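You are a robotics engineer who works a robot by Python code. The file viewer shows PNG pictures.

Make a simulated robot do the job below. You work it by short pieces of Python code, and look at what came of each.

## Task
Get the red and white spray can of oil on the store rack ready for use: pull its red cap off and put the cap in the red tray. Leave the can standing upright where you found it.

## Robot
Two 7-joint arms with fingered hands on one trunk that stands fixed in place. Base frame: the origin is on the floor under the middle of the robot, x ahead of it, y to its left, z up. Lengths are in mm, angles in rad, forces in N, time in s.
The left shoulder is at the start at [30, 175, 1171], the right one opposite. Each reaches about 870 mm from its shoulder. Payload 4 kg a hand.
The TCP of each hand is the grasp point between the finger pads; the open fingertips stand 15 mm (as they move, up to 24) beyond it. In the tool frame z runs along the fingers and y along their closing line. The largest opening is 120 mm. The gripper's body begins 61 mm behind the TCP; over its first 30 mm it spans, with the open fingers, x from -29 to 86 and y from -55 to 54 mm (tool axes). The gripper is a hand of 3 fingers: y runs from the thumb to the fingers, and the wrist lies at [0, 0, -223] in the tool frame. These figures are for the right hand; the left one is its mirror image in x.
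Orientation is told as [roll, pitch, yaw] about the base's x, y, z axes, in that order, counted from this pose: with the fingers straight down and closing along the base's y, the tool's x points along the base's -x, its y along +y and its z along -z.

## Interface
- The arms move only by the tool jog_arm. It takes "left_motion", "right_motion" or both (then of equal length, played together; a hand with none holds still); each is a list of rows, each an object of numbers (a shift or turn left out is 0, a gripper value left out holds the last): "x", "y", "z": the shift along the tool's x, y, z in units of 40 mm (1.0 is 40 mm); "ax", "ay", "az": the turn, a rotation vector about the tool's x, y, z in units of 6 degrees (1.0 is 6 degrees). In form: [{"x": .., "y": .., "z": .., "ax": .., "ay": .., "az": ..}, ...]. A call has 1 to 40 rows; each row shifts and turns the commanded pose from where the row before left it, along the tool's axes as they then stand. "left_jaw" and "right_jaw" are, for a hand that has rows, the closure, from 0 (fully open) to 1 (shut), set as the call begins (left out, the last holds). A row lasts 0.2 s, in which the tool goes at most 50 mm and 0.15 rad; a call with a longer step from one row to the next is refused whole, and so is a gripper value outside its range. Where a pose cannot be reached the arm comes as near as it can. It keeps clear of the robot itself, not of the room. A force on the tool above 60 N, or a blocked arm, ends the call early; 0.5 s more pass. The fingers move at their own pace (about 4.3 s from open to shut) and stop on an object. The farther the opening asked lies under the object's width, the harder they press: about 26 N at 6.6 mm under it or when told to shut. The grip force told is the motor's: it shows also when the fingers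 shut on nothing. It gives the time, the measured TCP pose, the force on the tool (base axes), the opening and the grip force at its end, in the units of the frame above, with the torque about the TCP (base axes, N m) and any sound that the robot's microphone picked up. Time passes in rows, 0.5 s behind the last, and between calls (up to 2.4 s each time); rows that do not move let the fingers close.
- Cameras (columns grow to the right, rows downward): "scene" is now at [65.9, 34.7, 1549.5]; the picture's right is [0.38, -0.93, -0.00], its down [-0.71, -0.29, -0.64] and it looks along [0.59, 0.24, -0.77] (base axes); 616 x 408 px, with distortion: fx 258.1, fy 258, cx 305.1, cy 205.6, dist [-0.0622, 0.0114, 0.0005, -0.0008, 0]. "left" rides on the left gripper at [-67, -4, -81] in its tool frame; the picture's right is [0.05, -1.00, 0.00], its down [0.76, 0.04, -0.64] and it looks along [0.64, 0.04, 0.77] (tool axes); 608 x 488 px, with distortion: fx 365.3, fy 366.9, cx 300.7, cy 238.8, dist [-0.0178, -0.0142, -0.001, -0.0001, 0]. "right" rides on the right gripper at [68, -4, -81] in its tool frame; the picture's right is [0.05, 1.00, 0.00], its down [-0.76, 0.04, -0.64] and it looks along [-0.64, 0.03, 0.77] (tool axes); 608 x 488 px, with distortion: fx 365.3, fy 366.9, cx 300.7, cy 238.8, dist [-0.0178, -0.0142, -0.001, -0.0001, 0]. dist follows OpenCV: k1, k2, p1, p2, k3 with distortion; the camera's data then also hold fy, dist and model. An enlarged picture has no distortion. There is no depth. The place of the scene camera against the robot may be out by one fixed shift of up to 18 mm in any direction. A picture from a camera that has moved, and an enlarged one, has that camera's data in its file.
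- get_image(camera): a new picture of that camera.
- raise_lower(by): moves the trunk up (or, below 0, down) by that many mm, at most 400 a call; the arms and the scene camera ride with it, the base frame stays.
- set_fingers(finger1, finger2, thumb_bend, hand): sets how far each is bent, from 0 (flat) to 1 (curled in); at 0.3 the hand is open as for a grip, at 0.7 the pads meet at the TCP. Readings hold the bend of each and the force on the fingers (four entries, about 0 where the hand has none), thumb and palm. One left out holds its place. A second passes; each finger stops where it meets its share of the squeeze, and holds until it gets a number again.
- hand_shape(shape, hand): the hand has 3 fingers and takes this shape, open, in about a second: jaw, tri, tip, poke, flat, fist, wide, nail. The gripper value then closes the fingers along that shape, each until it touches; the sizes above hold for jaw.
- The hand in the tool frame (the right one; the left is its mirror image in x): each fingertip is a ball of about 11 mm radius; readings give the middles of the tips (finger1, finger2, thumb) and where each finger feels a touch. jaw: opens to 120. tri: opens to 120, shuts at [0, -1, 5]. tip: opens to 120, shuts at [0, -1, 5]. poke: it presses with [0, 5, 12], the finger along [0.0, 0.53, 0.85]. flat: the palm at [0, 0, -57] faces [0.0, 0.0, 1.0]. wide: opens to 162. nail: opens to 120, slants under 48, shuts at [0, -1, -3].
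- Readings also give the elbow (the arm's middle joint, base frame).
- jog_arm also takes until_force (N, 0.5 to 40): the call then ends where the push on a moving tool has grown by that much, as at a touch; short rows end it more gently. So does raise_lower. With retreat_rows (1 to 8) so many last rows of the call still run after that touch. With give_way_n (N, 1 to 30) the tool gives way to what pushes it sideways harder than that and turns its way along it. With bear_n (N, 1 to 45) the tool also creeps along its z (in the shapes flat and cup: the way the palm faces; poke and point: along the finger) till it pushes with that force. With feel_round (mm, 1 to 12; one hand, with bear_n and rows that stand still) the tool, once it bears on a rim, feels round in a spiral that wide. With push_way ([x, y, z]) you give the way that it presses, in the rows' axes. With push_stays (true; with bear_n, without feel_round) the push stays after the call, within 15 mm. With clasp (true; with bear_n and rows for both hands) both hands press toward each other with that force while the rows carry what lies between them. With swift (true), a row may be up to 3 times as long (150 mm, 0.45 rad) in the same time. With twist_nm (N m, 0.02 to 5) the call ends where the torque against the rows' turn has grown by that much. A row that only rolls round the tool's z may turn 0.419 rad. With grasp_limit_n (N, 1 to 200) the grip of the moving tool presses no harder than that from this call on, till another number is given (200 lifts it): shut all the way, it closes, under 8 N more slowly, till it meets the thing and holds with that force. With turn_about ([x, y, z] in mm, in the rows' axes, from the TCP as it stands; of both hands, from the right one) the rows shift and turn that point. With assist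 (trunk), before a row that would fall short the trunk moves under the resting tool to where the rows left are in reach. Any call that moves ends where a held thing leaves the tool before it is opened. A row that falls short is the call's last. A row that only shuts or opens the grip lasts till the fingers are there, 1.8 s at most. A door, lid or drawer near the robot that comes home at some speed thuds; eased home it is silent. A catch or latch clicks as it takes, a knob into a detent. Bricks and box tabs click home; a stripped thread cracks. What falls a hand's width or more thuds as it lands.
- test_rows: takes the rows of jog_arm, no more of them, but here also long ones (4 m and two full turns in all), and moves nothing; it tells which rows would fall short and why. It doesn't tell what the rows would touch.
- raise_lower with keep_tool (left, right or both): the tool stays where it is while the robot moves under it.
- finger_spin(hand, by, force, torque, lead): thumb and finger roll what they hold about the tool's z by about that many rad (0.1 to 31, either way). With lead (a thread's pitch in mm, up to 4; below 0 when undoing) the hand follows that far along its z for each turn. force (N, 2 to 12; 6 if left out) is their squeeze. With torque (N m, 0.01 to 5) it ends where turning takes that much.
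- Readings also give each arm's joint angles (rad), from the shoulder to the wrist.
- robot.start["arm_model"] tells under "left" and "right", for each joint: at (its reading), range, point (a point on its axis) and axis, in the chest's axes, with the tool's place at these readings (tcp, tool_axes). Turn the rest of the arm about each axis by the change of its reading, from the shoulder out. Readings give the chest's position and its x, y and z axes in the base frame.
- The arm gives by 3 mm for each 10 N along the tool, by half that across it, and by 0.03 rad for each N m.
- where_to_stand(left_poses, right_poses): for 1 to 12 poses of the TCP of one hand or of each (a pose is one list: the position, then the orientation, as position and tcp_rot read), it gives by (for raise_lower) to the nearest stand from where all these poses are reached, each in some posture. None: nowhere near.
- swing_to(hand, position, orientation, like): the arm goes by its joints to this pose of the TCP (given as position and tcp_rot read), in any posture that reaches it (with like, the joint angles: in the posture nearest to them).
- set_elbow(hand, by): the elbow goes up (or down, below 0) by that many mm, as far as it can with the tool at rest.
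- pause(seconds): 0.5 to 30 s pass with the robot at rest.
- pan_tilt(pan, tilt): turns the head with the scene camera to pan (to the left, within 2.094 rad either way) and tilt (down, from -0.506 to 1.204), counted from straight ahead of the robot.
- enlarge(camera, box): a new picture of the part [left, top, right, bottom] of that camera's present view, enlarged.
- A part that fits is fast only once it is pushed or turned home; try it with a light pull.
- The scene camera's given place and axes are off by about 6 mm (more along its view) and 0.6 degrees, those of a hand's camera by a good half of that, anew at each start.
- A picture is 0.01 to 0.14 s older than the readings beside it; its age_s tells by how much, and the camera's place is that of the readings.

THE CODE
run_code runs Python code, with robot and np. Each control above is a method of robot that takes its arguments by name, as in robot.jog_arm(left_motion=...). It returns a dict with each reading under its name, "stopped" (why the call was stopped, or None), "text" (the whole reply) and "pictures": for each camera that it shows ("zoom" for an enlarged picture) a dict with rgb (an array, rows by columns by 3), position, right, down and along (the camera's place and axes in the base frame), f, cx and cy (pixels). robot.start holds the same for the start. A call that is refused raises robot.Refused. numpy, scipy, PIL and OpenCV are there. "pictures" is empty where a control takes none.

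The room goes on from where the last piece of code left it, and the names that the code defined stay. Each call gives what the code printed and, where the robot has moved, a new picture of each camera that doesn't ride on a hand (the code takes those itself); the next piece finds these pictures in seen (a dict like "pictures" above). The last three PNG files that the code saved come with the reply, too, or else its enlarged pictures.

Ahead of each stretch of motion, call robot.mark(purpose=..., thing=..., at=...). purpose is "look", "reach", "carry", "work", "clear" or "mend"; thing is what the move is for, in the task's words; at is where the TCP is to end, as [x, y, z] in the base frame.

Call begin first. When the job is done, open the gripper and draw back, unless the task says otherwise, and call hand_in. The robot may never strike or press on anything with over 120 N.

Request:
begin()

```text
The code runs in /workdir/runs/start0.
time_s: 0.0
left_position: [436.6, 417.6, 1134.7]
left_tcp_rot: [0.0, -0.001, 0.002]
left_contact_force: [-0.3, 0.5, 0.7]
left_torque: [-0.02, 0.01, 0.01]
left_gripper_width: 119.8
left_grasp_force: 0.0
left_shape: jaw
left_bend: [0.3, 0.3, 0.3]
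left_finger forces: [0.0, 0.0, 0.0, 0.0, 0.0, 0.0]
left_fingertips: [[-14.6, 71.1, 4.8], [14.9, 71.5, 5.0], [-0.3, -72.0, 3.4]]
left_joint angles: [0.265, 0.298, -0.148, 1.552, -0.302, 1.169, 1.267]
left_elbow: [154.8, 318.2, 1447.6]
right_position: [441.2, -67.2, 1119.6]
right_tcp_rot: [-0.001, 0.0, 0.0]
right_contact_force: [0.2, -1.4, 1.5]
right_torque: [0.02, -0.02, 0.01]
right_gripper_width: 119.9
right_grasp_force: 0.1
right_shape: jaw
right_bend: [0.3, 0.3, 0.3]
right_finger forces: [0.0, 0.1, 0.1, 0.0, 0.0, 0.0]
right_fingertips: [[15.5, 70.0, 5.4], [-15.7, 70.4, 4.2], [0.1, -72.7, 3.1]]
right_joint angles: [-0.208, 0.457, 0.211, 1.778, -0.466, 1.107, -0.915]
right_elbow: [205.6, -229.4, 1450.7]
trunk travel left (down, up): [-233.0, 307.0]
chest position: [-0.0, -0.1, 1170.0]
chest axes: [[1.0, 0.0, -0.0004], [0.0, 1.0, 0.0], [0.0004, 0.0, 1.0]]
head pan, tilt: [0.386, 0.876]
at 0 s; pictures: scene
```

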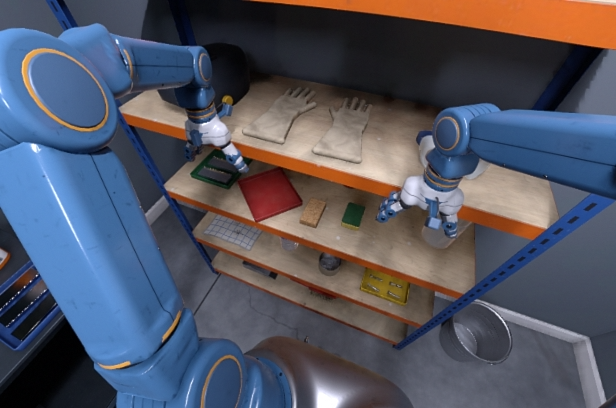

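```python
from PIL import Image
import json
def save(p,name):
    Image.fromarray(np.asarray(p['rgb']).astype(np.uint8)).save(name)
print(robot.start.keys())
print(robot.start['arm_model'])
s=robot.start['pictures']['scene']
print({k:v for k,v in s.items() if k!='rgb'})
r=robot.get_image(camera='left'); pl=r['pictures']['left']; save(pl,'l.png')
print({k:v for k,v in pl.items() if k!='rgb'})
r=robot.get_image(camera='right'); pr=r['pictures']['right']; save(pr,'r.png')
print({k:v for k,v in pr.items() if k!='rgb'})
r=robot.enlarge(camera='scene',box=[130,30,560,315]); z=r['pictures']['zoom']; save(z,'z.png')
print({k:v for k,v in z.items() if k!='rgb'}, z['rgb'].shape)
```

```text
dict_keys(['stopped', 'text', 'time_s', 'left_position', 'left_tcp_rot', 'left_contact_force', 'left_torque', 'left_gripper_width', 'left_grasp_force', 'left_shape', 'left_bend', 'left_finger forces', 'left_fingertips', 'left_joint angles', 'left_elbow', 'right_position', 'right_tcp_rot', 'right_contact_force', 'right_torque', 'right_gripper_width', 'right_grasp_force', 'right_shape', 'right_bend', 'right_finger forces', 'right_fingertips', 'right_joint angles', 'right_elbow', 'trunk travel left (down, up)', 'chest position', 'chest axes', 'head pan, tilt', 'pictures', 'arm_model'])
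{'left': {'at': [0.26512, 0.29828, -0.14923, 1.55247, -0.30229, 1.16867, 1.26728], 'range': [[-2.25147, 2.25147], [-1.46608, 2.05949], [-2.56563, 2.56563], [0.03491, 2.56563], [-2.86234, 2.86234], [-2.00713, 2.00713], [-3.00197, 3.00197]], 'point': [[29.6, 120.1, -150.1], [29.6, 175.0, 0.2], [57.9, 214.9, 87.2], [155.3, 317.7, 275.6], [251.3, 359.0, 268.9], [434.8, 416.5, 187.3], [434.8, 416.6, 117.3]], 'axis': [[-0.0003, 0.3429, 0.9394], [-0.262, 0.9065, -0.331], [-0.2833, -0.4001, -0.8716], [-0.3962, 0.8765, -0.2735], [-0.8784, -0.2752, 0.3907], [-0.2987, 0.9543, 0.0006], [-0.0005, -0.0007, 1.0]], 'slides': [False, False, False, False, False, False, False], 'tcp': [434.9, 416.7, -35.3], 'tool_axes': [[-1.0, 0.0001, -0.0005], [0.0001, 1.0, 0.0007], [0.0005, 0.0007, -1.0]]}, 'right': {'at': [-0.20717, 0.45693, 0.21136, 1.77936, -0.46583, 1.10636, -0.91508], 'range': [[-2.25147, 2.25147], [-1.46608, 2.05949], [-2.56563, 2.56563], [0.03491, 2.56563], [-2.86234, 2.86234], [-2.00713, 2.00713], [-3.00197, 3.00197]], 'point': [[29.6, -120.2, -150.1], [29.6, -175.1, 0.2], [72.7, -197.3, 87.5], [202.5, -230.7, 281.4], [293.5, -181.2, 266.1], [441.5, -67.2, 172.6], [441.5, -67.2, 102.6]], 'axis': [[0.0003, 0.3429, -0.9394], [-0.2058, 0.9193, 0.3355], [0.4314, -0.2225, 0.8743], [-0.3855, 0.8307, 0.4016], [0.7087, 0.5453, -0.4477], [-0.6099, 0.7925, -0.0001], [0.0003, 0.0001, -1.0]], 'slides': [False, False, False, False, False, False, False], 'tcp': [441.6, -67.2, -50.0], 'tool_axes': [[-1.0, -0.0001, -0.0003], [-0.0001, 1.0, 0.0001], [0.0003, 0.0001, -1.0]]}}
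{'position': array([  65.9,   34.7, 1549.5]), 'right': array([ 3.768e-01, -9.263e-01, -1.000e-04]), 'down': array([-0.7116, -0.2894, -0.6402]), 'along': array([ 0.593 ,  0.2413, -0.7682]), 'f': 258.1, 'cx': 305.1, 'cy': 205.6, 'fy': 258.0, 'dist': array([-0.0622,  0.0114,  0.0005, -0.0008,  0.    ]), 'model': 'radial', 'age_s': 0.033}
{'position': array([ 503.6,  415. , 1215. ]), 'right': array([-0.0553, -0.9984, -0.0013]), 'down': array([-0.7638,  0.0414,  0.6441]), 'along': array([-0.643 ,  0.0367, -0.765 ]), 'f': 365.3, 'cx': 300.7, 'cy': 238.8, 'fy': 366.9, 'dist': array([-0.0178, -0.0142, -0.001 , -0.0001,  0.    ]), 'model': 'radial', 'age_s': 0.023}
{'position': array([ 375.9,  -70.7, 1201.5]), 'right': array([-5.400e-02,  9.985e-01,  6.000e-04]), 'down': array([0.7645, 0.0411, 0.6432]), 'along': array([ 0.6423,  0.0352, -0.7656]), 'f': 365.3, 'cx': 300.7, 'cy': 238.8, 'fy': 366.9, 'dist': array([-0.0178, -0.0142, -0.001 , -0.0001,  0.    ]), 'model': 'radial', 'age_s': 0.035}
{'position': array([  65.9,   34.7, 1549.5]), 'right': array([ 3.768e-01, -9.263e-01, -1.000e-04]), 'down': array([-0.7116, -0.2894, -0.6402]), 'along': array([ 0.593 ,  0.2413, -0.7682]), 'f': 345.4, 'cx': 246.6, 'cy': 254.4, 'age_s': 0.033} (411, 616, 3)
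at 0 s; pictures: l.png, r.png, z.png
```

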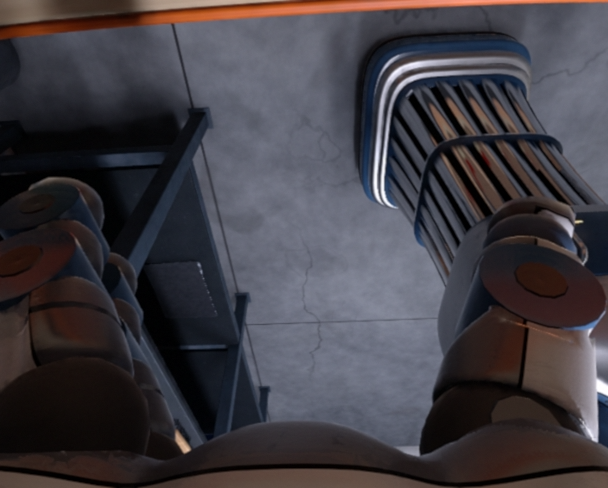

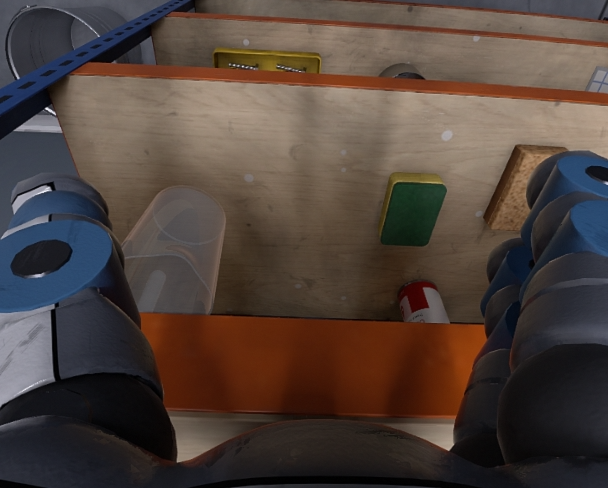

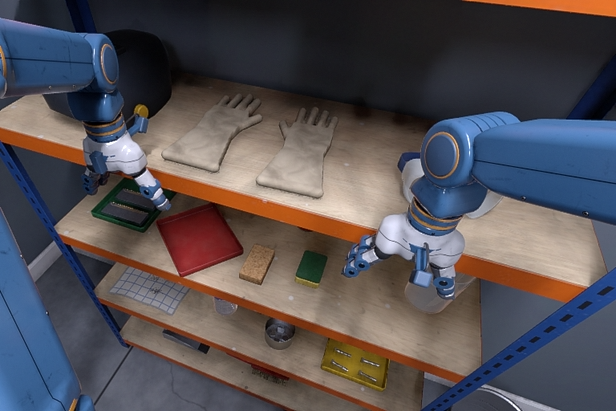

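```python
import cv2
from scipy.spatial.transform import Rotation as Rot
def ray(p,u,v):
    fx=p['f']; fy=p.get('fy',fx)
    K=np.array([[fx,0,p['cx']],[0,fy,p['cy']],[0,0,1.]])
    d=p.get('dist',None)
    if d is None: x=(u-p['cx'])/fx; y=(v-p['cy'])/fy
    else:
        x,y=cv2.undistortPointsIter(np.array([[[u,v]]],float),K,np.array(d,float),None,None,(3,100,1e-9))[0,0]
    w=np.array(p['along'])+x*np.array(p['right'])+y*np.array(p['down'])
    return np.array(p['position'],float),w/np.linalg.norm(w)
def tri(*obs):
    A=np.zeros((3,3));b=np.zeros(3);rs=[]
    for p,u,v in obs:
        o,d=ray(p,u,v);M=np.eye(3)-np.outer(d,d);A+=M;b+=M@o;rs.append((o,M))
    X=np.linalg.solve(A,b)
    return X.round(1),[round(float(np.linalg.norm(M@(X-o))),1) for o,M in rs]
def onz(p,u,v,z):
    o,d=ray(p,u,v);return (o+d*(z-o[2])/d[2]).round(1)
def onx(p,u,v,x):
    o,d=ray(p,u,v);return (o+d*(x-o[0])/d[0]).round(1)
def proj(p,X):
    X=np.atleast_2d(np.array(X,float))-p['position']
    c=np.stack([X@p['right'],X@p['down'],X@p['along']],1)
    fx=p['f']; fy=p.get('fy',fx)
    K=np.array([[fx,0,p['cx']],[0,fy,p['cy']],[0,0,1.]])
    d=p.get('dist',np.zeros(5))
    return cv2.projectPoints(c,np.zeros(3),np.zeros(3),K,np.array(d,float))[0][:,0].round(1)
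def zoom(cam,box,name):
    z=robot.enlarge(camera=cam,box=box)['pictures']['zoom']; save(z,name); return z
z1=zoom('scene',[270,150,420,250],'z1.png')
z2=zoom('right',[340,120,600,330],'z2.png')
z3=zoom('scene',[400,180,600,330],'z3.png')
```

```text
at 0 s; pictures: z1.png, z2.png, z3.png
```

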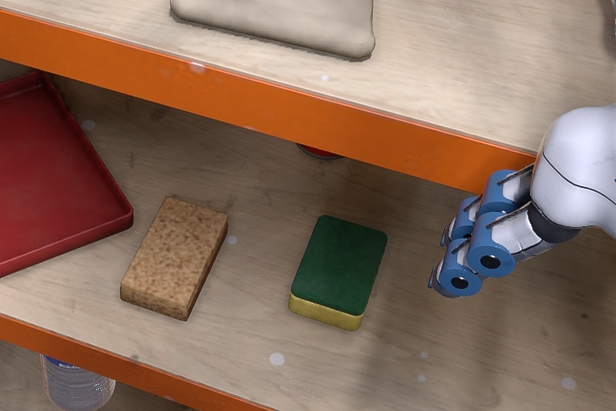

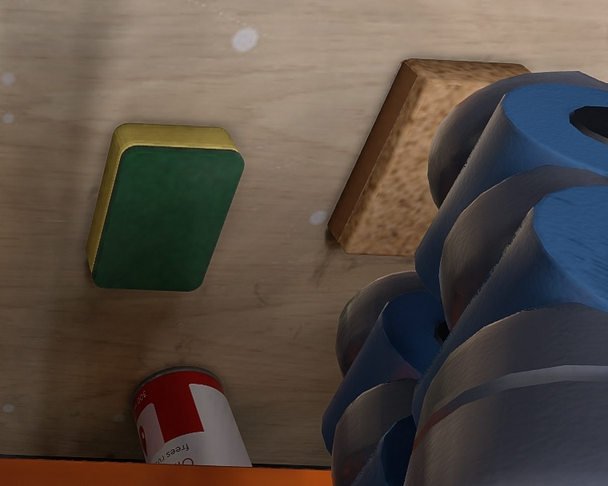

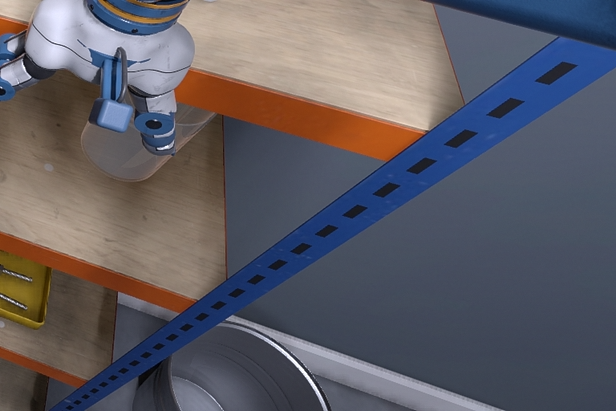

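```python
print('spot',tri((z1,277,359),(z2,245,39)))
print('spot2',tri((z1,232,240),(z2,318,217)))
print('spot3',tri((z1,421,378),(z2,8,78)))
print('spot4',tri((z1,424,355),(z2,8,118)))
print('spot5',tri((z1,569,384),(pr,249,178)))
print('sponge far left top',tri((z1,321,215),(z2,200,290)))
print('can foot',tri((z1,322,159),(z2,176,367)))
print('shelf corner',tri((z3,225,305),(pr,50,78)))
```

```text
spot (array([547.2, 108.8, 805.6]), [2.8, 2.8])
spot2 (array([655.3, 186.8, 804.5]), [2.9, 2.9])
spot3 (array([574.5,  -7.5, 805.9]), [2.7, 2.7])
spot4 (array([598.2,  -4.7, 805.2]), [2.6, 2.6])
spot5 (array([ 604.8, -118.5,  821.6]), [1.7, 1.7])
sponge far left top (array([688. , 116.1, 836.4]), [2.4, 2.4])
can foot (array([796.9, 140.7, 793.6]), [2.4, 2.4])
shelf corner (array([ 504. , -327.4,  808.5]), [2.3, 2.3])
at 0 s; pictures: none, as the robot has not moved
```

```python
Z=805
for u,v in [(80,75),(300,83),(450,92),(600,104)]: print('mid edge r',onz(pr,u,v,Z))
for u,v in [(0,314),(140,361),(275,410)]: print('mid edge s',onz(z1,u,v,Z))
for u,v in [(0,233),(197,299)]: print('mid edge s',onz(z3,u,v,Z))
print(onz(z,56,229,Z))
for zz in (1100,1130,1160,1190):
    print(zz,'upper top r',[onz(pr,u,v,zz) for u,v in [(170,410),(450,418)]],'s',[onz(z1,u,v,zz) for u,v in [(0,10),(530,153)]])
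    print(zz,'upper bot r',[onz(pr,u,v,zz) for u,v in [(145,313),(480,325)]],'s',[onz(z1,u,v,zz) for u,v in [(0,59),(480,193)]])
print('can',onz(z1,322,159,Z),onz(z2,176,367,Z),onz(z2,134,392,Z),onz(z2,222,385,Z))
for u,v in [(157,221),(213,204),(243,249),(181,275)]: print('tray',onz(z,u,v,Z+20))
z4=zoom('scene',[150,110,320,240],'z4.png')
```

```text
mid edge r [ 499.6 -294.   805. ]
mid edge r [496.8 -64.7 805. ]
mid edge r [496.8  95.6 805. ]
mid edge r [497.8 267.4 805. ]
mid edge s [503.9 347.4 805. ]
mid edge s [505.2 216.4 805. ]
mid edge s [503.2  97.2 805. ]
mid edge s [500.3 -77.6 805. ]
mid edge s [ 503.2 -301.8  805. ]
[517.5 833.6 805. ]
1100 upper top r [array([ 600.1, -137.8, 1100. ]), array([ 602.2,   35.5, 1100. ])] s [array([ 555.2,  338.9, 1100. ]), array([ 554.2,  -16. , 1100. ])]
1100 upper bot r [array([ 507.1, -132.1, 1100. ]), array([ 507.8,   18.5, 1100. ])] s [array([ 510.4,  315.9, 1100. ]), array([ 510.8,    5.8, 1100. ])]
1130 upper top r [array([ 533.8, -118. , 1130. ]), array([ 535.3,    4.1, 1130. ])] s [array([ 522.6,  318.6, 1130. ]), array([ 521.6,  -12.6, 1130. ])]
1130 upper bot r [array([ 468.3, -114. , 1130. ]), array([ 468.8,   -7.9, 1130. ])] s [array([ 480.8,  297.1, 1130. ]), array([ 481.1,    7.7, 1130. ])]
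1160 upper top r [array([ 467.6,  -98.1, 1160. ]), array([ 468.4,  -27.3, 1160. ])] s [array([ 489.9,  298.3, 1160. ]), array([ 489. ,   -9.2, 1160. ])]
1160 upper bot r [array([ 429.6,  -95.8, 1160. ]), array([ 429.8,  -34.2, 1160. ])] s [array([ 451.1,  278.4, 1160. ]), array([ 451.4,    9.6, 1160. ])]
1190 upper top r [array([ 401.3,  -78.3, 1190. ]), array([ 401.5,  -58.7, 1190. ])] s [array([ 457.3,  278. , 1190. ]), array([ 456.4,   -5.8, 1190. ])]
1190 upper bot r [array([ 390.8,  -77.7, 1190. ]), array([ 390.8,  -60.6, 1190. ])] s [array([ 421.4,  259.6, 1190. ]), array([ 421.7,   11.6, 1190. ])]
can [789.2 139.1 805. ] [781.8 134.2 805. ] [808.6 111.1 805. ] [798.1 171.2 805. ]
tray [644.5 557.4 825. ]
tray [774.7 435.9 825. ]
tray [639.4 278.8 825. ]
tray [496.3 394.1 825. ]
at 0 s; pictures: z4.png
```

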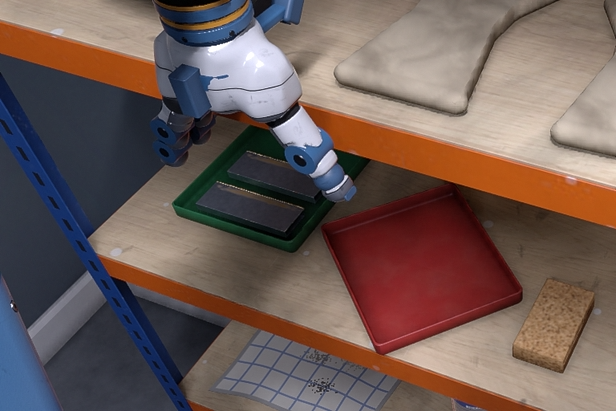

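```python
from scipy.optimize import least_squares
from scipy.spatial.transform import Slerp
AM=robot.start['arm_model']
R0=np.diag([-1.,1,-1])
def rpy2R(r): return Rot.from_euler('xyz',r).as_matrix()@R0
def R2rpy(R): return Rot.from_matrix(R@R0.T).as_euler('xyz')
def fk(hand,q,cz=1170.):
    m=AM[hand];R=np.eye(3);t=np.zeros(3);pts=[]
    for i in range(7):
        a=np.array(m['axis'][i]);a/=np.linalg.norm(a);p=np.array(m['point'][i])
        pts.append(R@p+t+[0,0,cz])
        Ri=Rot.from_rotvec(a*(q[i]-m['at'][i])).as_matrix()
        t=t+R@(p-Ri@p);R=R@Ri
    return R@np.array(m['tcp'])+t+[0,0,cz],R@np.array(m['tool_axes']).T,np.array(pts)
def HR(hand,yaw,tilt=0,roll=0):
    # fingers level (tilt down, deg), camera on top
    y,t=np.radians(yaw),np.radians(tilt)
    zz=np.array([np.cos(y)*np.cos(t),np.sin(y)*np.cos(t),-np.sin(t)])
    up=np.array([np.cos(y)*np.sin(t),np.sin(y)*np.sin(t),np.cos(t)])
    x=up if hand=='right' else -up
    return np.stack([x,np.cross(zz,x),zz],1)@Rot.from_rotvec([0,0,np.radians(roll)]).as_matrix()
def ik(hand,P,R,q0,cz,w=0.5):
    rg=np.array(AM[hand]['range']);q0=np.clip(np.array(q0,float),rg[:,0]+1e-3,rg[:,1]-1e-3)
    def f(q):
        p,r,_=fk(hand,q,cz)
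        return np.r_[p-P,200*Rot.from_matrix(r@R.T).as_rotvec(),w*(q-q0)]
    s=least_squares(f,q0,bounds=(rg[:,0],rg[:,1]))
    return s.x,np.linalg.norm(s.fun[:6])
np.set_printoptions(suppress=True,precision=3,linewidth=160)
st=robot.start
def path(P0,Ra,P1,Rb,n,ease=True):
    sl=Slerp([0,1],Rot.from_matrix([Ra,Rb]));out=[]
    for i in range(1,n+1):
        s=i/n
        if ease: s=0.5*s+0.5*(3*s*s-2*s**3)
        out.append((np.array(P0)+(np.array(P1)-np.array(P0))*s,sl(s).as_matrix()))
    return out
def rows(P0,Ra,poses):
    out=[];P=np.array(P0,float);R=Ra
    for p,r in poses:
        d=R.T@(p-P)/40;a=np.degrees(Rot.from_matrix(R.T@r).as_rotvec())/6
        out.append(dict(x=float(d[0]),y=float(d[1]),z=float(d[2]),ax=float(a[0]),ay=float(a[1]),az=float(a[2])));P=p;R=r
    return out
def pose(st,h): return np.array(st[h+'_position'],float),rpy2R(st[h+'_tcp_rot'])
for h in ('left','right'): print(fk(h,st[h+'_joint angles'])[0],st[h+'_position'])
import warnings; warnings.filterwarnings('ignore')
def PP(P,R): return [float(v) for v in list(P)+list(R2rpy(R))]
for yaw in (15,22,30,40):
  for tilt in (2,8):
    r=robot.where_to_stand(right_poses=[PP([810,139,870],HR('right',yaw,tilt))]);print(yaw,tilt,r['text'])
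for yaw in (-20,-30,-40,-50):
    r=robot.where_to_stand(left_poses=[PP([810,139,975],HR('left',yaw,3))]);print(yaw,r['text'])
```

```text
[ 435.254  416.263 1135.086] [436.6, 417.6, 1134.7]
[ 441.925  -67.078 1120.395] [441.2, -67.2, 1119.6]
15 2 by: None
15 8 by: None
22 2 by: None
22 8 by: None
30 2 by: None
30 8 by: None
40 2 by: None
40 8 by: None
-20 by: -200.0
-30 by: -200.0
-40 by: None
-50 by: None
at 0 s; pictures: scene
```

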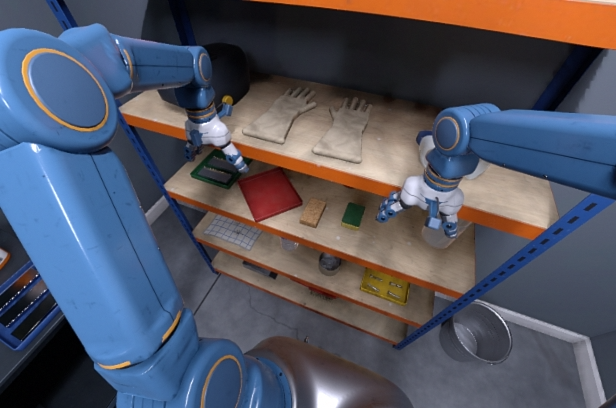

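```python
qr=np.array(st['right_joint angles']);ql=np.array(st['left_joint angles'])
Pr,Rr=pose(st,'right');Pl,Rl=pose(st,'left')
for x,y in [(810,139),(790,131),(770,123),(750,115),(720,100)]:
    P=np.array([x,y,870+225.]);R=HR('right',22,5)
    q,e=ik('right',P,R,[0.2,1.2,0.2,0.5,0,0,2.5],1170)
    print(x,y,q,round(e,1),robot.where_to_stand(right_poses=[PP([x,y,870],R)])['text'])
    # two legs
    P1=np.array([470,0,1120.]);Rm=HR('right',22,45,-90)
    ps=path(Pr,Rr,(Pr+P1)/2,Rm,4,False)+path((Pr+P1)/2,Rm,P1,R,4,False)+path(P1,R,P,R,8,False)
    print(robot.test_rows(right_motion=rows(Pr,Rr,ps))['text'])
```

```text
810 139 [-0.473  1.453 -0.402  0.751 -0.005 -0.393  1.653] 0.0 by: None
every row is in reach
right fingertips at the last pose, as now bent (base frame): [[843.0, 77.0, 1111.0], [840.0, 76.0, 1081.0], [786.0, 207.0, 1096.0]]
790 131 [-0.495  1.355 -0.367  0.965 -0.004 -0.508  1.609] 0.0 by: -200.0
every row is in reach
right fingertips at the last pose, as now bent (base frame): [[823.0, 68.0, 1111.0], [820.0, 67.0, 1081.0], [766.0, 199.0, 1097.0]]
770 123 [-0.506  1.277 -0.339  1.132 -0.003 -0.599  1.574] 0.0 by: -200.0
every row is in reach
right fingertips at the last pose, as now bent (base frame): [[802.0, 60.0, 1111.0], [800.0, 59.0, 1081.0], [746.0, 191.0, 1096.0]]
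750 115 [-0.51   1.212 -0.314  1.274 -0.003 -0.677  1.542] 0.0 by: -200.0
every row is in reach
right fingertips at the last pose, as now bent (base frame): [[783.0, 52.0, 1111.0], [781.0, 52.0, 1081.0], [727.0, 183.0, 1096.0]]
720 100 [-0.502  1.121 -0.276  1.465 -0.012 -0.784  1.5  ] 0.0 by: -200.0
every row is in reach
right fingertips at the last pose, as now bent (base frame): [[753.0, 38.0, 1111.0], [750.0, 37.0, 1081.0], [696.0, 168.0, 1096.0]]
at 0 s; pictures: scene
```

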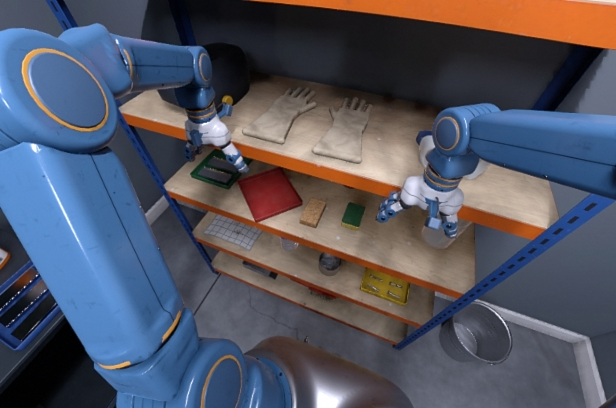

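```python
def handpts(hand):
    s=1 if hand=='right' else -1
    pts=[[x,y,z] for x in(-32,32) for y in(-86,84) for z in(-40,24)]+[[x,y,z] for x in(-32,32) for y in(-60,60) for z in(-109,-61)]
    pts+=[[90*s,y,z] for y in(-20,20) for z in(-61,-110)]+[[x,y,-223] for x in(-45,45) for y in(-45,45)]
    return np.array(pts,float)
def limit_x(hand,ps,xmax,P0):
    n=len(ps);need=np.array([max(0,(p+handpts(hand)@r.T)[:,0].max()-xmax) for p,r in ps])
    return need
N=26
PrA=np.array([440,-10,1120.]);RrA=HR('right',22,5)
PlA=np.array([440,290,1205.]);RlA=HR('left',-22,0)
psr=path(Pr,Rr,PrA,RrA,N);psl=path(Pl,Rl,PlA,RlA,N)
psr=[(p-np.array([48*np.sin(np.pi*((i+1)/N)**0.85),0,0]),r) for i,(p,r) in enumerate(psr)]
for h,ps,q in (('right',psr,qr),('left',psl,ql)):
    for i,(p,r) in enumerate(ps):
        q,e=ik(h,p,r,q,1170)
        W=p+handpts(h)@r.T
        if i%2==1: print(h,i,p.round(),q,round(e,1),'maxx',W[W[:,0].argmax()].round(),'elbow',fk(h,q)[2][3].round())
rr_,rl_=rows(Pr,Rr,psr),rows(Pl,Rl,psl)
print(max(np.radians(6*np.linalg.norm([a['ax'],a['ay'],a['az']])) for a in rr_))
print(robot.test_rows(right_motion=rr_,left_motion=rl_)['text'])
```

```text
right 1 [ 424.  -65. 1120.] [-0.17   0.401  0.219  1.853 -0.375  1.04  -0.878] 0.0 maxx [ 477.  -44. 1345.] elbow [ 188. -242. 1457.]
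right 3 [ 412.  -61. 1120.] [-0.114  0.348  0.227  1.921 -0.25   0.958 -0.857] 0.0 maxx [ 470.  -75. 1344.] elbow [ 174. -255. 1461.]
right 5 [ 403.  -57. 1120.] [-0.04   0.297  0.238  1.997 -0.086  0.857 -0.86 ] 0.0 maxx [ 465.   13. 1120.] elbow [ 160. -268. 1464.]
right 7 [ 397.  -52. 1120.] [ 0.052  0.249  0.256  2.086  0.128  0.743 -0.906] 0.0 maxx [ 470.    6. 1128.] elbow [ 146. -280. 1466.]
right 9 [ 394.  -47. 1120.] [ 0.166  0.212  0.293  2.188  0.416  0.627 -1.024] 0.0 maxx [ 476.   -6. 1134.] elbow [ 134. -291. 1467.]
right 11 [ 393.  -41. 1120.] [ 0.298  0.194  0.357  2.301  0.817  0.532 -1.254] 0.0 maxx [ 482.  -21. 1137.] elbow [ 126. -300. 1465.]
right 13 [ 394.  -36. 1120.] [ 0.401  0.201  0.411  2.417  1.347  0.504 -1.611] 0.0 maxx [ 486.  -36. 1135.] elbow [ 126. -308. 1462.]
right 15 [ 399.  -30. 1120.] [ 0.405  0.235  0.392  2.526  1.884  0.59  -1.969] 0.0 maxx [ 489.  -51. 1130.] elbow [ 136. -312. 1457.]
right 17 [ 404.  -25. 1120.] [ 1.118  0.715  1.255  2.566  2.862  0.371 -2.982] 10.9 maxx [ 489.  -64. 1122.] elbow [ 159. -436. 1335.]
right 19 [ 412.  -20. 1120.] [ 1.014  0.776  1.155  2.566  2.862  0.575 -2.86 ] 26.0 maxx [ 488.  -73. 1112.] elbow [ 186. -431. 1319.]
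right 21 [ 421.  -16. 1120.] [ 0.839  0.798  1.005  2.566  2.862  0.84  -2.702] 35.3 maxx [ 488.  -62. 1164.] elbow [ 220. -407. 1318.]
right 23 [ 430.  -13. 1120.] [ 0.062  0.602  0.255  2.566  2.862  1.265 -2.112] 36.5 maxx [ 492.  -72. 1157.] elbow [ 247. -266. 1408.]
right 25 [ 440.  -10. 1120.] [ 0.785  1.335  1.052  2.566  2.862  1.378 -3.002] 33.3 maxx [ 496.  -78. 1150.] elbow [ 284. -393. 1155.]
left 1 [ 437.  412. 1138.] [ 0.277  0.254 -0.138  1.608 -0.273  1.092  1.242] 0.0 maxx [ 522.  431. 1205.] elbow [ 142.  317. 1452.]
left 3 [ 437.  404. 1142.] [ 0.292  0.191 -0.126  1.69  -0.228  0.988  1.197] 0.0 maxx [ 516.  423. 1217.] elbow [ 122.  315. 1460.]
left 5 [ 437.  394. 1148.] [ 0.313  0.123 -0.116  1.784 -0.155  0.865  1.121] 0.0 maxx [ 508.  414. 1230.] elbow [ 101.  312. 1467.]
left 7 [ 438.  384. 1153.] [ 0.337  0.054 -0.111  1.884 -0.037  0.73   0.993] 0.0 maxx [ 497.  404. 1244.] elbow [  79.  308. 1473.]
left 9 [ 438.  372. 1160.] [ 0.353 -0.008 -0.123  1.987  0.158  0.599  0.782] 0.0 maxx [ 488.  450. 1150.] elbow [  59.  304. 1478.]
left 11 [ 438.  360. 1166.] [ 0.338 -0.058 -0.173  2.086  0.465  0.497  0.449] 0.0 maxx [ 492.  436. 1162.] elbow [  43.  300. 1480.]
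left 13 [ 438.  348. 1173.] [ 0.286 -0.092 -0.261  2.178  0.879  0.46   0.001] 0.0 maxx [ 494.  422. 1175.] elbow [  31.  299. 1481.]
left 15 [ 439.  336. 1180.] [ 0.254 -0.104 -0.332  2.259  1.286  0.513 -0.45 ] 0.0 maxx [ 496.  408. 1188.] elbow [  26.  300. 1481.]
left 17 [ 439.  324. 1186.] [ 0.257 -0.092 -0.371  2.326  1.571  0.641 -0.781] 0.0 maxx [ 497.  396. 1201.] elbow [  29.  302. 1480.]
left 19 [ 439.  313. 1192.] [ 0.268 -0.059 -0.396  2.377  1.738  0.8   -0.996] 0.0 maxx [ 497.  384. 1212.] elbow [  39.  305. 1478.]
left 21 [ 440.  304. 1197.] [ 0.28  -0.013 -0.413  2.413  1.833  0.961 -1.138] 0.0 maxx [ 496.  374. 1222.] elbow [  53.  310. 1476.]
left 23 [ 440.  296. 1202.] [ 0.291  0.037 -0.42   2.435  1.888  1.102 -1.234] 0.0 maxx [ 495.  365. 1231.] elbow [  68.  314. 1472.]
left 25 [ 440.  290. 1205.] [ 0.3    0.08  -0.421  2.446  1.919  1.21  -1.298] 0.0 maxx [ 494.  359. 1237.] elbow [  82.  317. 1469.]
0.13733573234553897
right hand would fall short: row 18, 19, 20, 21, 22, 23, 24 (row 18: joint 4 at its end (1 is at the shoulder); short by 3.0 mm and 0.122 rad; the last pose is in reach with the trunk moved by 100.0 mm; with assist the robot looks for a place from which the rows are in reach)
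left fingertips at the last pose, as now bent (base frame): [[470.0, 353.0, 1221.0], [470.0, 353.0, 1191.0], [414.0, 221.0, 1206.0]]
right fingertips at the last pose, as now bent (base frame): [[473.0, -73.0, 1136.0], [471.0, -74.0, 1106.0], [417.0, 58.0, 1121.0]]
at 0 s; pictures: scene
```

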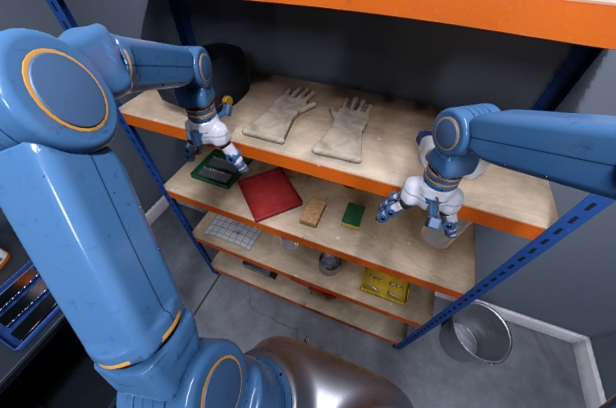

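```python
DZ=220
PrB=np.array([570,42,900.+DZ]);RrB=HR('right',22,5)
PlB=np.array([570,252,990.+DZ]);RlB=HR('left',-25,0)
qrB,e=ik('right',PrB,RrB,[0.1,0.9,0.35,2.1,-0.1,-1.1,0.9],1170);print(qrB,e,fk('right',qrB)[2][3])
qlB,e=ik('left',PlB,RlB,[-0.3,0.8,-0.7,2.1,-0.5,-1.1,0.9],1170);print(qlB,e,fk('left',qlB)[2][3])
N=30
def ease(s): return 0.6*s+0.4*(3*s*s-2*s**3)
PS={}
for h,q0,q1 in (('right',qr,qrB),('left',ql,qlB)):
    q=q0.copy();ps=[]
    for i in range(1,N+1):
        qq=q0+(q1-q0)*(i/N);p,r,J=fk(h,qq);ps.append((p,r))
        q,e=ik(h,p,r,q,1170)
        W=p+handpts(h)@r.T
        if i%2==0: print(h,i,p.round(),r[:,2].round(2),q,'maxx',W[W[:,0].argmax()].round(),'wrist',J[5].round())
    PS[h]=ps
rr_,rl_=rows(Pr,Rr,PS['right']),rows(Pl,Rl,PS['left'])
print(max(np.radians(6*np.linalg.norm([a['ax'],a['ay'],a['az']])) for a in rr_))
t=robot.test_rows(right_motion=rr_+[dict(az=3)]*10,left_motion=rl_+[dict(az=-3)]*10);print(t['text'],t.keys())
```

```text
[ 0.047  0.815  0.436  2.175 -0.001 -1.146  0.92 ] 0.00032793020225538956 [ 294.389 -242.499 1363.585]
[-0.159  0.397 -0.672  2.101 -1.003 -1.18   1.998] 0.0031124617301528557 [ 185.694  274.205 1449.133]
right 2 [ 453.  -41. 1105.] [ 0.06  0.1  -0.99] [-0.206  0.479  0.206  1.804 -0.425  0.954 -0.801] maxx [ 497.   41. 1092.] wrist [ 441.  -64. 1326.]
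right 4 [ 464.  -15. 1094.] [ 0.11  0.21 -0.97] [-0.205  0.501  0.201  1.831 -0.378  0.8   -0.691] maxx [ 518.   61. 1091.] wrist [ 439.  -61. 1310.]
right 6 [ 475.    9. 1085.] [ 0.17  0.3  -0.94] [-0.203  0.523  0.196  1.857 -0.324  0.648 -0.588] maxx [ 538.   76. 1093.] wrist [ 437.  -58. 1294.]
right 8 [ 485.   31. 1080.] [ 0.23  0.39 -0.89] [-0.199  0.545  0.195  1.884 -0.261  0.496 -0.493] maxx [ 557.   87. 1096.] wrist [ 434.  -56. 1278.]
right 10 [ 495.   50. 1077.] [ 0.29  0.47 -0.83] [-0.187  0.568  0.205  1.91  -0.186  0.346 -0.411] maxx [ 574.   94. 1100.] wrist [ 430.  -54. 1263.]
right 12 [ 505.   66. 1077.] [ 0.36  0.53 -0.77] [-0.159  0.592  0.234  1.937 -0.104  0.199 -0.34 ] maxx [ 590.   95. 1104.] wrist [ 426.  -52. 1248.]
right 14 [ 515.   79. 1079.] [ 0.42  0.58 -0.7 ] [-0.107  0.621  0.293  1.963 -0.026  0.054 -0.275] maxx [ 603.   92. 1107.] wrist [ 421.  -50. 1234.]
right 16 [ 525.   88. 1082.] [ 0.49  0.61 -0.62] [-0.036  0.656  0.377  1.99   0.033 -0.092 -0.203] maxx [ 614.   84. 1110.] wrist [ 416.  -48. 1220.]
right 18 [ 535.   93. 1087.] [ 0.56  0.63 -0.54] [ 0.043  0.698  0.47   2.016  0.066 -0.241 -0.116] maxx [ 622.   73. 1110.] wrist [ 410.  -47. 1206.]
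right 20 [ 544.   94. 1092.] [ 0.63  0.63 -0.46] [ 0.119  0.747  0.559  2.043  0.077 -0.39  -0.016] maxx [ 629.   60. 1109.] wrist [ 403.  -46. 1194.]
right 22 [ 552.   91. 1098.] [ 0.7   0.61 -0.38] [ 0.187  0.799  0.638  2.069  0.075 -0.541  0.09 ] maxx [ 632.   44. 1107.] wrist [ 396.  -44. 1182.]
right 24 [ 559.   84. 1104.] [ 0.76  0.57 -0.3 ] [ 0.247  0.854  0.707  2.096  0.065 -0.692  0.199] maxx [ 633.   27. 1103.] wrist [ 389.  -43. 1170.]
right 26 [ 565.   73. 1109.] [ 0.82  0.52 -0.22] [ 0.3    0.91   0.765  2.122  0.049 -0.844  0.308] maxx [ 633.   32. 1158.] wrist [ 381.  -43. 1159.]
right 28 [ 568.   59. 1115.] [ 0.88  0.45 -0.15] [ 0.348  0.967  0.816  2.148  0.027 -0.995  0.414] maxx [ 631.    3. 1155.] wrist [ 373.  -42. 1149.]
right 30 [ 570.   42. 1120.] [ 0.92  0.37 -0.09] [ 0.392  1.025  0.859  2.175  0.    -1.146  0.516] maxx [ 626.  -26. 1150.] wrist [ 364.  -41. 1139.]
left 2 [ 456.  429. 1124.] [ 0.1   0.08 -0.99] [ 0.254  0.304 -0.161  1.589 -0.357  1.014  1.322] maxx [ 540.  405. 1192.] wrist [ 434.  411. 1345.]
left 4 [ 477.  439. 1117.] [ 0.2   0.14 -0.97] [ 0.241  0.309 -0.177  1.625 -0.414  0.86   1.378] maxx [ 554.  411. 1192.] wrist [ 433.  406. 1333.]
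left 6 [ 498.  445. 1113.] [ 0.3   0.2  -0.93] [ 0.226  0.315 -0.195  1.662 -0.472  0.706  1.435] maxx [ 566.  413. 1194.] wrist [ 431.  401. 1321.]
left 8 [ 518.  449. 1113.] [ 0.4   0.23 -0.89] [ 0.207  0.32  -0.219  1.698 -0.532  0.552  1.494] maxx [ 577.  412. 1198.] wrist [ 429.  396. 1310.]
left 10 [ 537.  448. 1114.] [ 0.5   0.25 -0.83] [ 0.18   0.326 -0.252  1.735 -0.593  0.397  1.555] maxx [ 586.  407. 1205.] wrist [ 426.  392. 1299.]
left 12 [ 555.  443. 1118.] [ 0.6   0.25 -0.76] [ 0.139  0.333 -0.303  1.771 -0.65   0.239  1.616] maxx [ 601.  363. 1096.] wrist [ 422.  387. 1288.]
left 14 [ 571.  433. 1124.] [ 0.69  0.23 -0.69] [ 0.079  0.343 -0.378  1.808 -0.681  0.076  1.656] maxx [ 616.  352. 1107.] wrist [ 418.  382. 1277.]
left 16 [ 585.  420. 1132.] [ 0.77  0.19 -0.61] [ 0.04   0.351 -0.426  1.845 -0.67  -0.083  1.651] maxx [ 627.  336. 1119.] wrist [ 413.  377. 1267.]
left 18 [ 595.  402. 1140.] [ 0.84  0.13 -0.53] [ 0.054  0.35  -0.409  1.881 -0.677 -0.229  1.647] maxx [ 633.  315. 1134.] wrist [ 408.  372. 1258.]
left 20 [ 602.  381. 1150.] [ 0.89  0.06 -0.44] [ 0.086  0.347 -0.369  1.918 -0.718 -0.368  1.67 ] maxx [ 641.  458. 1185.] wrist [ 403.  368. 1249.]
left 22 [ 604.  357. 1161.] [ 0.93 -0.03 -0.36] [ 0.118  0.344 -0.331  1.954 -0.776 -0.505  1.709] maxx [ 646.  433. 1196.] wrist [ 397.  363. 1240.]
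left 24 [ 603.  332. 1172.] [ 0.96 -0.12 -0.27] [ 0.147  0.341 -0.299  1.991 -0.84  -0.641  1.755] maxx [ 647.  405. 1208.] wrist [ 390.  359. 1232.]
left 26 [ 596.  305. 1184.] [ 0.96 -0.22 -0.18] [ 0.172  0.338 -0.27   2.027 -0.907 -0.776  1.804] maxx [ 645.  376. 1219.] wrist [ 383.  354. 1224.]
left 28 [ 585.  278. 1197.] [ 0.94 -0.32 -0.09] [ 0.195  0.335 -0.246  2.064 -0.974 -0.911  1.855] maxx [ 638.  347. 1230.] wrist [ 376.  350. 1217.]
left 30 [ 570.  252. 1210.] [ 0.91 -0.42  0.  ] [ 0.217  0.332 -0.223  2.101 -1.041 -1.045  1.906] maxx [ 627.  318. 1178.] wrist [ 368.  346. 1210.]
0.10140311032327277
every row is in reach
left fingertips at the last pose, as now bent (base frame): [[543.0, 184.0, 1196.0], [543.0, 184.0, 1226.0], [602.0, 315.0, 1211.0]]
right fingertips at the last pose, as now bent (base frame): [[548.0, 108.0, 1106.0], [551.0, 109.0, 1136.0], [601.0, -24.0, 1121.0]] dict_keys(['stopped', 'text', 'every row is in reach', 'left fingertips at the last pose, as now bent (base frame)', 'right fingertips at the last pose, as now bent (base frame)', 'pictures'])
at 0 s; pictures: scene
```

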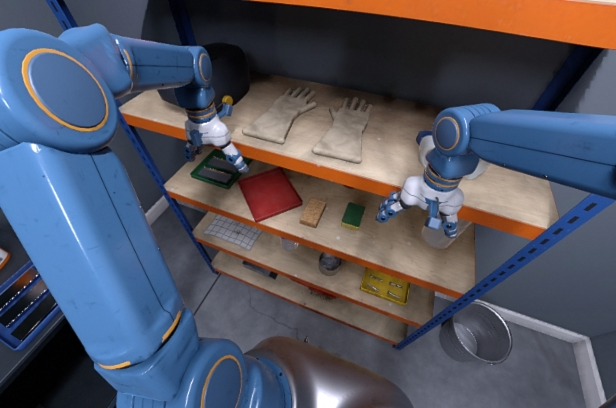

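```python
def via(h,q0,q1,s,dx):
    qq=q0+(q1-q0)*s
    w=fk(h,qq)[2][5]+[dx,0,0]
    f=lambda a: np.r_[fk(h,np.r_[a,qq[4:]])[2][5]-w,0.5*(a-qq[:4])]
    return np.r_[least_squares(f,qq[:4]).x,qq[4:]]
qrA=via('right',qr,qrB,0.17,-62);qlA=via('left',ql,qlB,0.10,-72)
S1={};S2={}
for h,q0,qa,q1 in (('right',qr,qrA,qrB),('left',ql,qlA,qlB)):
    S1[h]=[fk(h,q0+(qa-q0)*ease(i/6))[:2] for i in range(1,7)]
    S2[h]=[fk(h,qa+(q1-qa)*ease(i/22))[:2] for i in range(1,23)]
    for p,r in S1[h]:
        W=p+handpts(h)@r.T;print(h,1,p.round(),'maxx',W[W[:,0].argmax()].round(),(p-223*r[:,2]).round())
    for p,r in S2[h][1::2]:
        W=p+handpts(h)@r.T-[0,0,DZ];I=W[W[:,0]>470];print(h,2,(p-[0,0,DZ]).round(),'z range in rack',I[:,2].min().round(),I[:,2].max().round())
rr_,rl_=rows(Pr,Rr,S1['right']+S2['right']),rows(Pl,Rl,S1['left']+S2['left'])
print(max(np.radians(6*np.linalg.norm([a['ax'],a['ay'],a['az']])) for a in rr_+rl_))
for sg in (1,-1):
    t=robot.test_rows(right_motion=rr_+[dict(az=5*sg)]*12,left_motion=rl_+[dict(az=-5*sg)]*12);print(t['text'])
```

```text
right 1 [ 436.  -59. 1115.] maxx [ 480.  -22. 1340.] [ 434.  -66. 1338.]
right 1 [ 429.  -49. 1108.] maxx [ 471.  -22. 1334.] [ 423.  -64. 1330.]
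right 1 [ 419.  -38. 1100.] maxx [ 461.   44. 1087.] [ 410.  -62. 1322.]
right 1 [ 409.  -27. 1094.] maxx [ 455.   53. 1084.] [ 397.  -61. 1314.]
right 1 [ 399.  -18. 1088.] maxx [ 449.   60. 1082.] [ 385.  -60. 1307.]
right 1 [ 392.  -12. 1084.] maxx [ 444.   65. 1080.] [ 376.  -60. 1301.]
Traceback (most recent call last):
  File "code9", line 15, in <module>
    W=p+handpts(h)@r.T-[0,0,DZ];I=W[W[:,0]>470];print(h,2,(p-[0,0,DZ]).round(),'z range in rack',I[:,2].min().round(),I[:,2].max().round())
                                                                                                 ~~~~~~~~~~^^
ValueError: zero-size array to reduction operation minimum which has no identity
at 0 s; pictures: none, as the robot has not moved
```

```python
qrA=via('right',qr,qrB,0.2,-45);qlA=via('left',ql,qlB,0.10,-75)
for h,q0,qa,q1 in (('right',qr,qrA,qrB),('left',ql,qlA,qlB)):
    S1[h]=[fk(h,q0+(qa-q0)*ease(i/6))[:2] for i in range(1,7)]
    S2[h]=[fk(h,qa+(q1-qa)*ease(i/22))[:2] for i in range(1,23)]
    for p,r in S1[h]:
        W=p+handpts(h)@r.T;print(h,1,p.round(),'maxx',W[W[:,0].argmax()].round(),(p-223*r[:,2]).round())
    for p,r in S2[h][1::2]:
        W=p+handpts(h)@r.T-[0,0,DZ];I=W[W[:,0]>470]
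        if len(I): print(h,2,(p-[0,0,DZ]).round(),'z range in rack',I[:,2].min().round(),I[:,2].max().round())
rr_,rl_=rows(Pr,Rr,S1['right']+S2['right']),rows(Pl,Rl,S1['left']+S2['left'])
print(max(np.radians(6*np.linalg.norm([a['ax'],a['ay'],a['az']])) for a in rr_+rl_))
for sg in (1,-1):
    t=robot.test_rows(right_motion=rr_+[dict(az=5*sg)]*12,left_motion=rl_+[dict(az=-5*sg)]*12);print(t['text'])
```

```text
right 1 [ 440.  -58. 1114.] maxx [ 483.  -22. 1339.] [ 436.  -66. 1337.]
right 1 [ 436.  -45. 1106.] maxx [ 477.  -23. 1333.] [ 428.  -64. 1328.]
right 1 [ 431.  -31. 1097.] maxx [ 477.   49. 1087.] [ 418.  -62. 1318.]
right 1 [ 426.  -17. 1090.] maxx [ 477.   60. 1085.] [ 408.  -60. 1308.]
right 1 [ 421.   -6. 1085.] maxx [ 476.   69. 1084.] [ 399.  -59. 1300.]
right 1 [ 417.    2. 1081.] maxx [ 476.   74. 1083.] [ 392.  -58. 1294.]
right 2 [427.  21. 857.] z range in rack 866.0 936.0
right 2 [441.  41. 854.] z range in rack 871.0 976.0
right 2 [457.  62. 854.] z range in rack 877.0 971.0
right 2 [475.  79. 857.] z range in rack 883.0 963.0
right 2 [494.  91. 862.] z range in rack 887.0 983.0
right 2 [513.  96. 870.] z range in rack 786.0 981.0
right 2 [531.  93. 878.] z range in rack 799.0 981.0
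right 2 [546.  84. 885.] z range in rack 817.0 1004.0
right 2 [558.  71. 892.] z range in rack 835.0 1005.0
right 2 [566.  56. 897.] z range in rack 852.0 1003.0
right 2 [570.  42. 900.] z range in rack 866.0 999.0
left 1 [ 428.  418. 1133.] maxx [ 517.  398. 1195.] [ 426.  416. 1356.]
left 1 [ 418.  420. 1131.] maxx [ 507.  400. 1193.] [ 413.  415. 1353.]
left 1 [ 406.  421. 1127.] maxx [ 495.  402. 1191.] [ 398.  414. 1350.]
left 1 [ 395.  422. 1124.] maxx [ 482.  403. 1189.] [ 383.  412. 1346.]
left 1 [ 384.  422. 1120.] maxx [ 471.  404. 1186.] [ 369.  410. 1342.]
left 1 [ 376.  421. 1118.] maxx [ 462.  403. 1185.] [ 359.  409. 1340.]
left 2 [399. 431. 891.] z range in rack 965.0 1013.0
left 2 [428. 439. 887.] z range in rack 860.0 1020.0
left 2 [461. 443. 886.] z range in rack 863.0 1026.0
left 2 [495. 440. 891.] z range in rack 836.0 1034.0
left 2 [528. 428. 901.] z range in rack 844.0 1043.0
left 2 [555. 405. 914.] z range in rack 859.0 1052.0
left 2 [574. 375. 931.] z range in rack 878.0 1061.0
left 2 [584. 341. 948.] z range in rack 900.0 1068.0
left 2 [584. 306. 964.] z range in rack 922.0 1073.0
left 2 [579. 276. 978.] z range in rack 942.0 1077.0
left 2 [570. 252. 990.] z range in rack 958.0 1080.0
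0.13641452755121644
left hand would fall short: row 39, 40 (row 39: joint 5, 7 at its end (1 is at the shoulder); short by 1.0 mm and 0.052 rad; another posture of the arm reaches the last pose; with assist the robot looks for a place from which the rows are in reach)
right hand would fall short: row 36, 37, 38, 39, 40 (row 36: joint 2, 7 at its end (1 is at the shoulder); short by 1.0 mm and 0.384 rad; another posture of the arm reaches the last pose; with assist the robot looks for a place from which the rows are in reach)
left fingertips at the last pose, as now bent (base frame): [[603.0, 313.0, 1226.0], [603.0, 313.0, 1196.0], [540.0, 184.0, 1211.0]]
right fingertips at the last pose, as now bent (base frame): [[603.0, -21.0, 1136.0], [600.0, -22.0, 1106.0], [546.0, 110.0, 1121.0]]
left hand would fall short: row 40 (row 40: joint 5, 7 at its end (1 is at the shoulder); short by 2.0 mm and 0.297 rad; another posture of the arm reaches the last pose; with assist the robot looks for a place from which the rows are in reach)
right hand would fall short: row 40 (row 40: the arm would meet the other arm; short by 0.0 mm and 0.524 rad; another posture of the arm reaches the last pose; with assist the robot looks for a place from which the rows are in reach)
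left fingertips at the last pose, as now bent (base frame): [[603.0, 313.0, 1226.0], [603.0, 313.0, 1196.0], [540.0, 184.0, 1211.0]]
right fingertips at the last pose, as now bent (base frame): [[603.0, -21.0, 1136.0], [600.0, -22.0, 1106.0], [546.0, 110.0, 1121.0]]
at 0 s; pictures: scene
```

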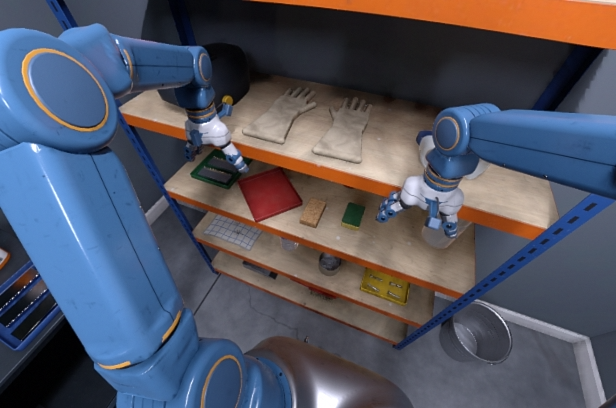

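```python
DZ=215
PrB=np.array([565,36,930.+DZ]);RrB=HR('right',22,5)
PlB=np.array([565,262,990.+DZ]);RlB=HR('left',-26,0)
qrB,e=ik('right',PrB,RrB,[0.1,0.9,0.35,2.1,-0.1,-1.1,0.9],1170)
qlB,e=ik('left',PlB,RlB,[-0.3,0.8,-0.7,2.1,-0.5,-1.1,0.9],1170)
def via(h,q0,q1,s,d):
    qq=q0+(q1-q0)*s
    w=fk(h,qq)[2][5]+d
    f=lambda a: np.r_[fk(h,np.r_[a,qq[4:]])[2][5]-w,0.5*(a-qq[:4])]
    return np.r_[least_squares(f,qq[:4]).x,qq[4:]]
qrA=via('right',qr,qrB,0.19,[-48,0,40]);qlA=via('left',ql,qlB,0.10,[-72,0,20])
for h,q0,qa,q1 in (('right',qr,qrA,qrB),('left',ql,qlA,qlB)):
    S1[h]=[fk(h,q0+(qa-q0)*ease(i/6))[:2] for i in range(1,7)]
    S2[h]=[fk(h,qa+(q1-qa)*ease(i/22))[:2] for i in range(1,23)]
    p,r=S1[h][-1];W=p+handpts(h)@r.T;print(h,1,p.round(),'maxx',W[W[:,0].argmax()].round())
    assert W[:,0].max()<480
    A=np.vstack([p+handpts(h)@r.T-[0,0,DZ] for p,r in S2[h]]);I=A[A[:,0]>480];print(I[:,2].min(),I[:,2].max())
def show(s):
    print('t',s['time_s'],'stopped',s['stopped'],'chest',s.get('chest position'))
    for h in('left','right'):
        P,R=pose(s,h)
        print(h,P,'z',R[:,2].round(3),'x',R[:,0].round(3),'F',s[h+'_contact_force'],'T',s[h+'_torque'],'w',s[h+'_gripper_width'],'g',s[h+'_grasp_force'],'\n   q',s[h+'_joint angles'],'elb',s[h+'_elbow'],'ff',s[h+'_finger forces'],'tips',s[h+'_fingertips'])
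    for k in s:
        if k not in robot.start: print(k,s[k])
robot.mark(purpose='reach',thing='spray can',at=[float(v) for v in PrB-[0,0,DZ]])
s=robot.jog_arm(right_motion=rows(Pr,Rr,S1['right']),left_motion=rows(Pl,Rl,S1['left']));show(s)
if not s['stopped']:
    s=robot.raise_lower(by=-DZ);show(s)
```

```text
right 1 [ 434.    6. 1134.] maxx [ 492.   78. 1145.]
Traceback (most recent call last):
  File "code11", line 17, in <module>
    assert W[:,0].max()<480
           ^^^^^^^^^^^^^^^^
AssertionError
at 0 s; pictures: none, as the robot has not moved
```

```python
qrA=via('right',qr,qrB,0.17,[-66,0,40]);qlA=via('left',ql,qlB,0.10,[-72,0,20])
for h,q0,qa,q1 in (('right',qr,qrA,qrB),('left',ql,qlA,qlB)):
    S1[h]=[fk(h,q0+(qa-q0)*ease(i/6))[:2] for i in range(1,7)]
    S2[h]=[fk(h,qa+(q1-qa)*ease(i/22))[:2] for i in range(1,23)]
    p,r=S1[h][-1];W=p+handpts(h)@r.T;print(h,1,p.round(),'maxx',W[W[:,0].argmax()].round())
    assert W[:,0].max()<480
    A=np.vstack([p+handpts(h)@r.T-[0,0,DZ] for p,r in S2[h]]);I=A[A[:,0]>480];print(I[:,2].min(),I[:,2].max())
def show(s):
    print('t',s['time_s'],'stopped',s['stopped'],'chest',s.get('chest position'))
    for h in('left','right'):
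        P,R=pose(s,h)
        print(h,P,'z',R[:,2].round(3),'x',R[:,0].round(3),'F',s[h+'_contact_force'],'T',s[h+'_torque'],'w',s[h+'_gripper_width'],'g',s[h+'_grasp_force'],'\n   q',s[h+'_joint angles'],'elb',s[h+'_elbow'],'ff',s[h+'_finger forces'],'tips',s[h+'_fingertips'])
    for k in s:
        if k not in robot.start: print(k,s[k])
robot.mark(purpose='reach',thing='spray can',at=[float(v) for v in PrB-[0,0,DZ]])
s=robot.jog_arm(right_motion=rows(Pr,Rr,S1['right']),left_motion=rows(Pl,Rl,S1['left']));show(s)
if not s['stopped']:
    s=robot.raise_lower(by=-DZ);show(s)
```

```text
right 1 [ 411.   -4. 1134.] maxx [ 464.   72. 1140.]
839.3613640348633 1029.5722607786631
left 1 [ 393.  429. 1139.] maxx [ 474.  409. 1210.]
854.8467159587951 1079.998991987013
t 1.6 stopped None chest [-0.4, -0.1, 1170.0]
left [ 392.2  427.5 1141. ] z [ 0.141  0.08  -0.987] x [-0.988 -0.055 -0.145] F [0.5, -0.9, 0.4] T [0.01, 0.04, 0.0] w 119.8 g 0.1 
   q [0.269, 0.089, -0.185, 1.831, -0.379, 0.932, 1.342] elb [91.1, 310.8, 1470.9] ff [0.0, 0.0, 0.0, 0.1, 0.0, 0.0] tips [[-14.6, 71.1, 4.8], [14.9, 71.5, 5.0], [-0.3, -72.0, 3.4]]
right [ 411.6   -3.3 1134.4] z [ 0.189  0.252 -0.949] x [-0.958  0.258 -0.123] F [0.0, 0.0, -0.5] T [-0.03, 0.0, -0.03] w 119.9 g 0.0 
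   q [-0.25, 0.297, 0.243, 2.035, -0.363, 0.721, -0.618] elb [154.1, -243.8, 1472.9] ff [0.1, 0.0, 0.0, 0.0, 0.1, 0.1] tips [[15.5, 70.0, 5.4], [-15.7, 70.4, 4.2], [0.1, -72.7, 3.1]]
left joints allow a turn about the tool's z of [4.363, -1.571]
right joints allow a turn about the tool's z of [4.887, -2.967]
t 4.8 stopped None chest [0.5, 0.1, 957.0]
left [391.8 427.4 925.3] z [ 0.137  0.079 -0.987] x [-0.988 -0.055 -0.142] F [0.1, -0.3, -0.3] T [-0.01, -0.01, 0.03] w 119.8 g 0.0 
   q [0.255, 0.089, -0.199, 1.829, -0.375, 0.934, 1.339] elb [90.0, 309.3, 1254.8] ff [0.0, 0.1, 0.0, 0.0, 0.0, 0.1] tips [[-14.6, 71.1, 4.8], [14.9, 71.5, 5.0], [-0.3, -72.0, 3.4]]
right [411.   -4.4 920.6] z [ 0.189  0.251 -0.949] x [-0.958  0.258 -0.123] F [0.4, -0.4, -0.1] T [0.02, 0.0, 0.0] w 119.9 g 0.1 
   q [-0.243, 0.297, 0.251, 2.033, -0.365, 0.724, -0.618] elb [152.9, -241.9, 1257.9] ff [0.1, 0.1, 0.1, 0.0, 0.0, 0.0] tips [[15.5, 70.0, 5.4], [-15.7, 70.4, 4.2], [0.1, -72.7, 3.1]]
at 5 s; pictures: scene
```

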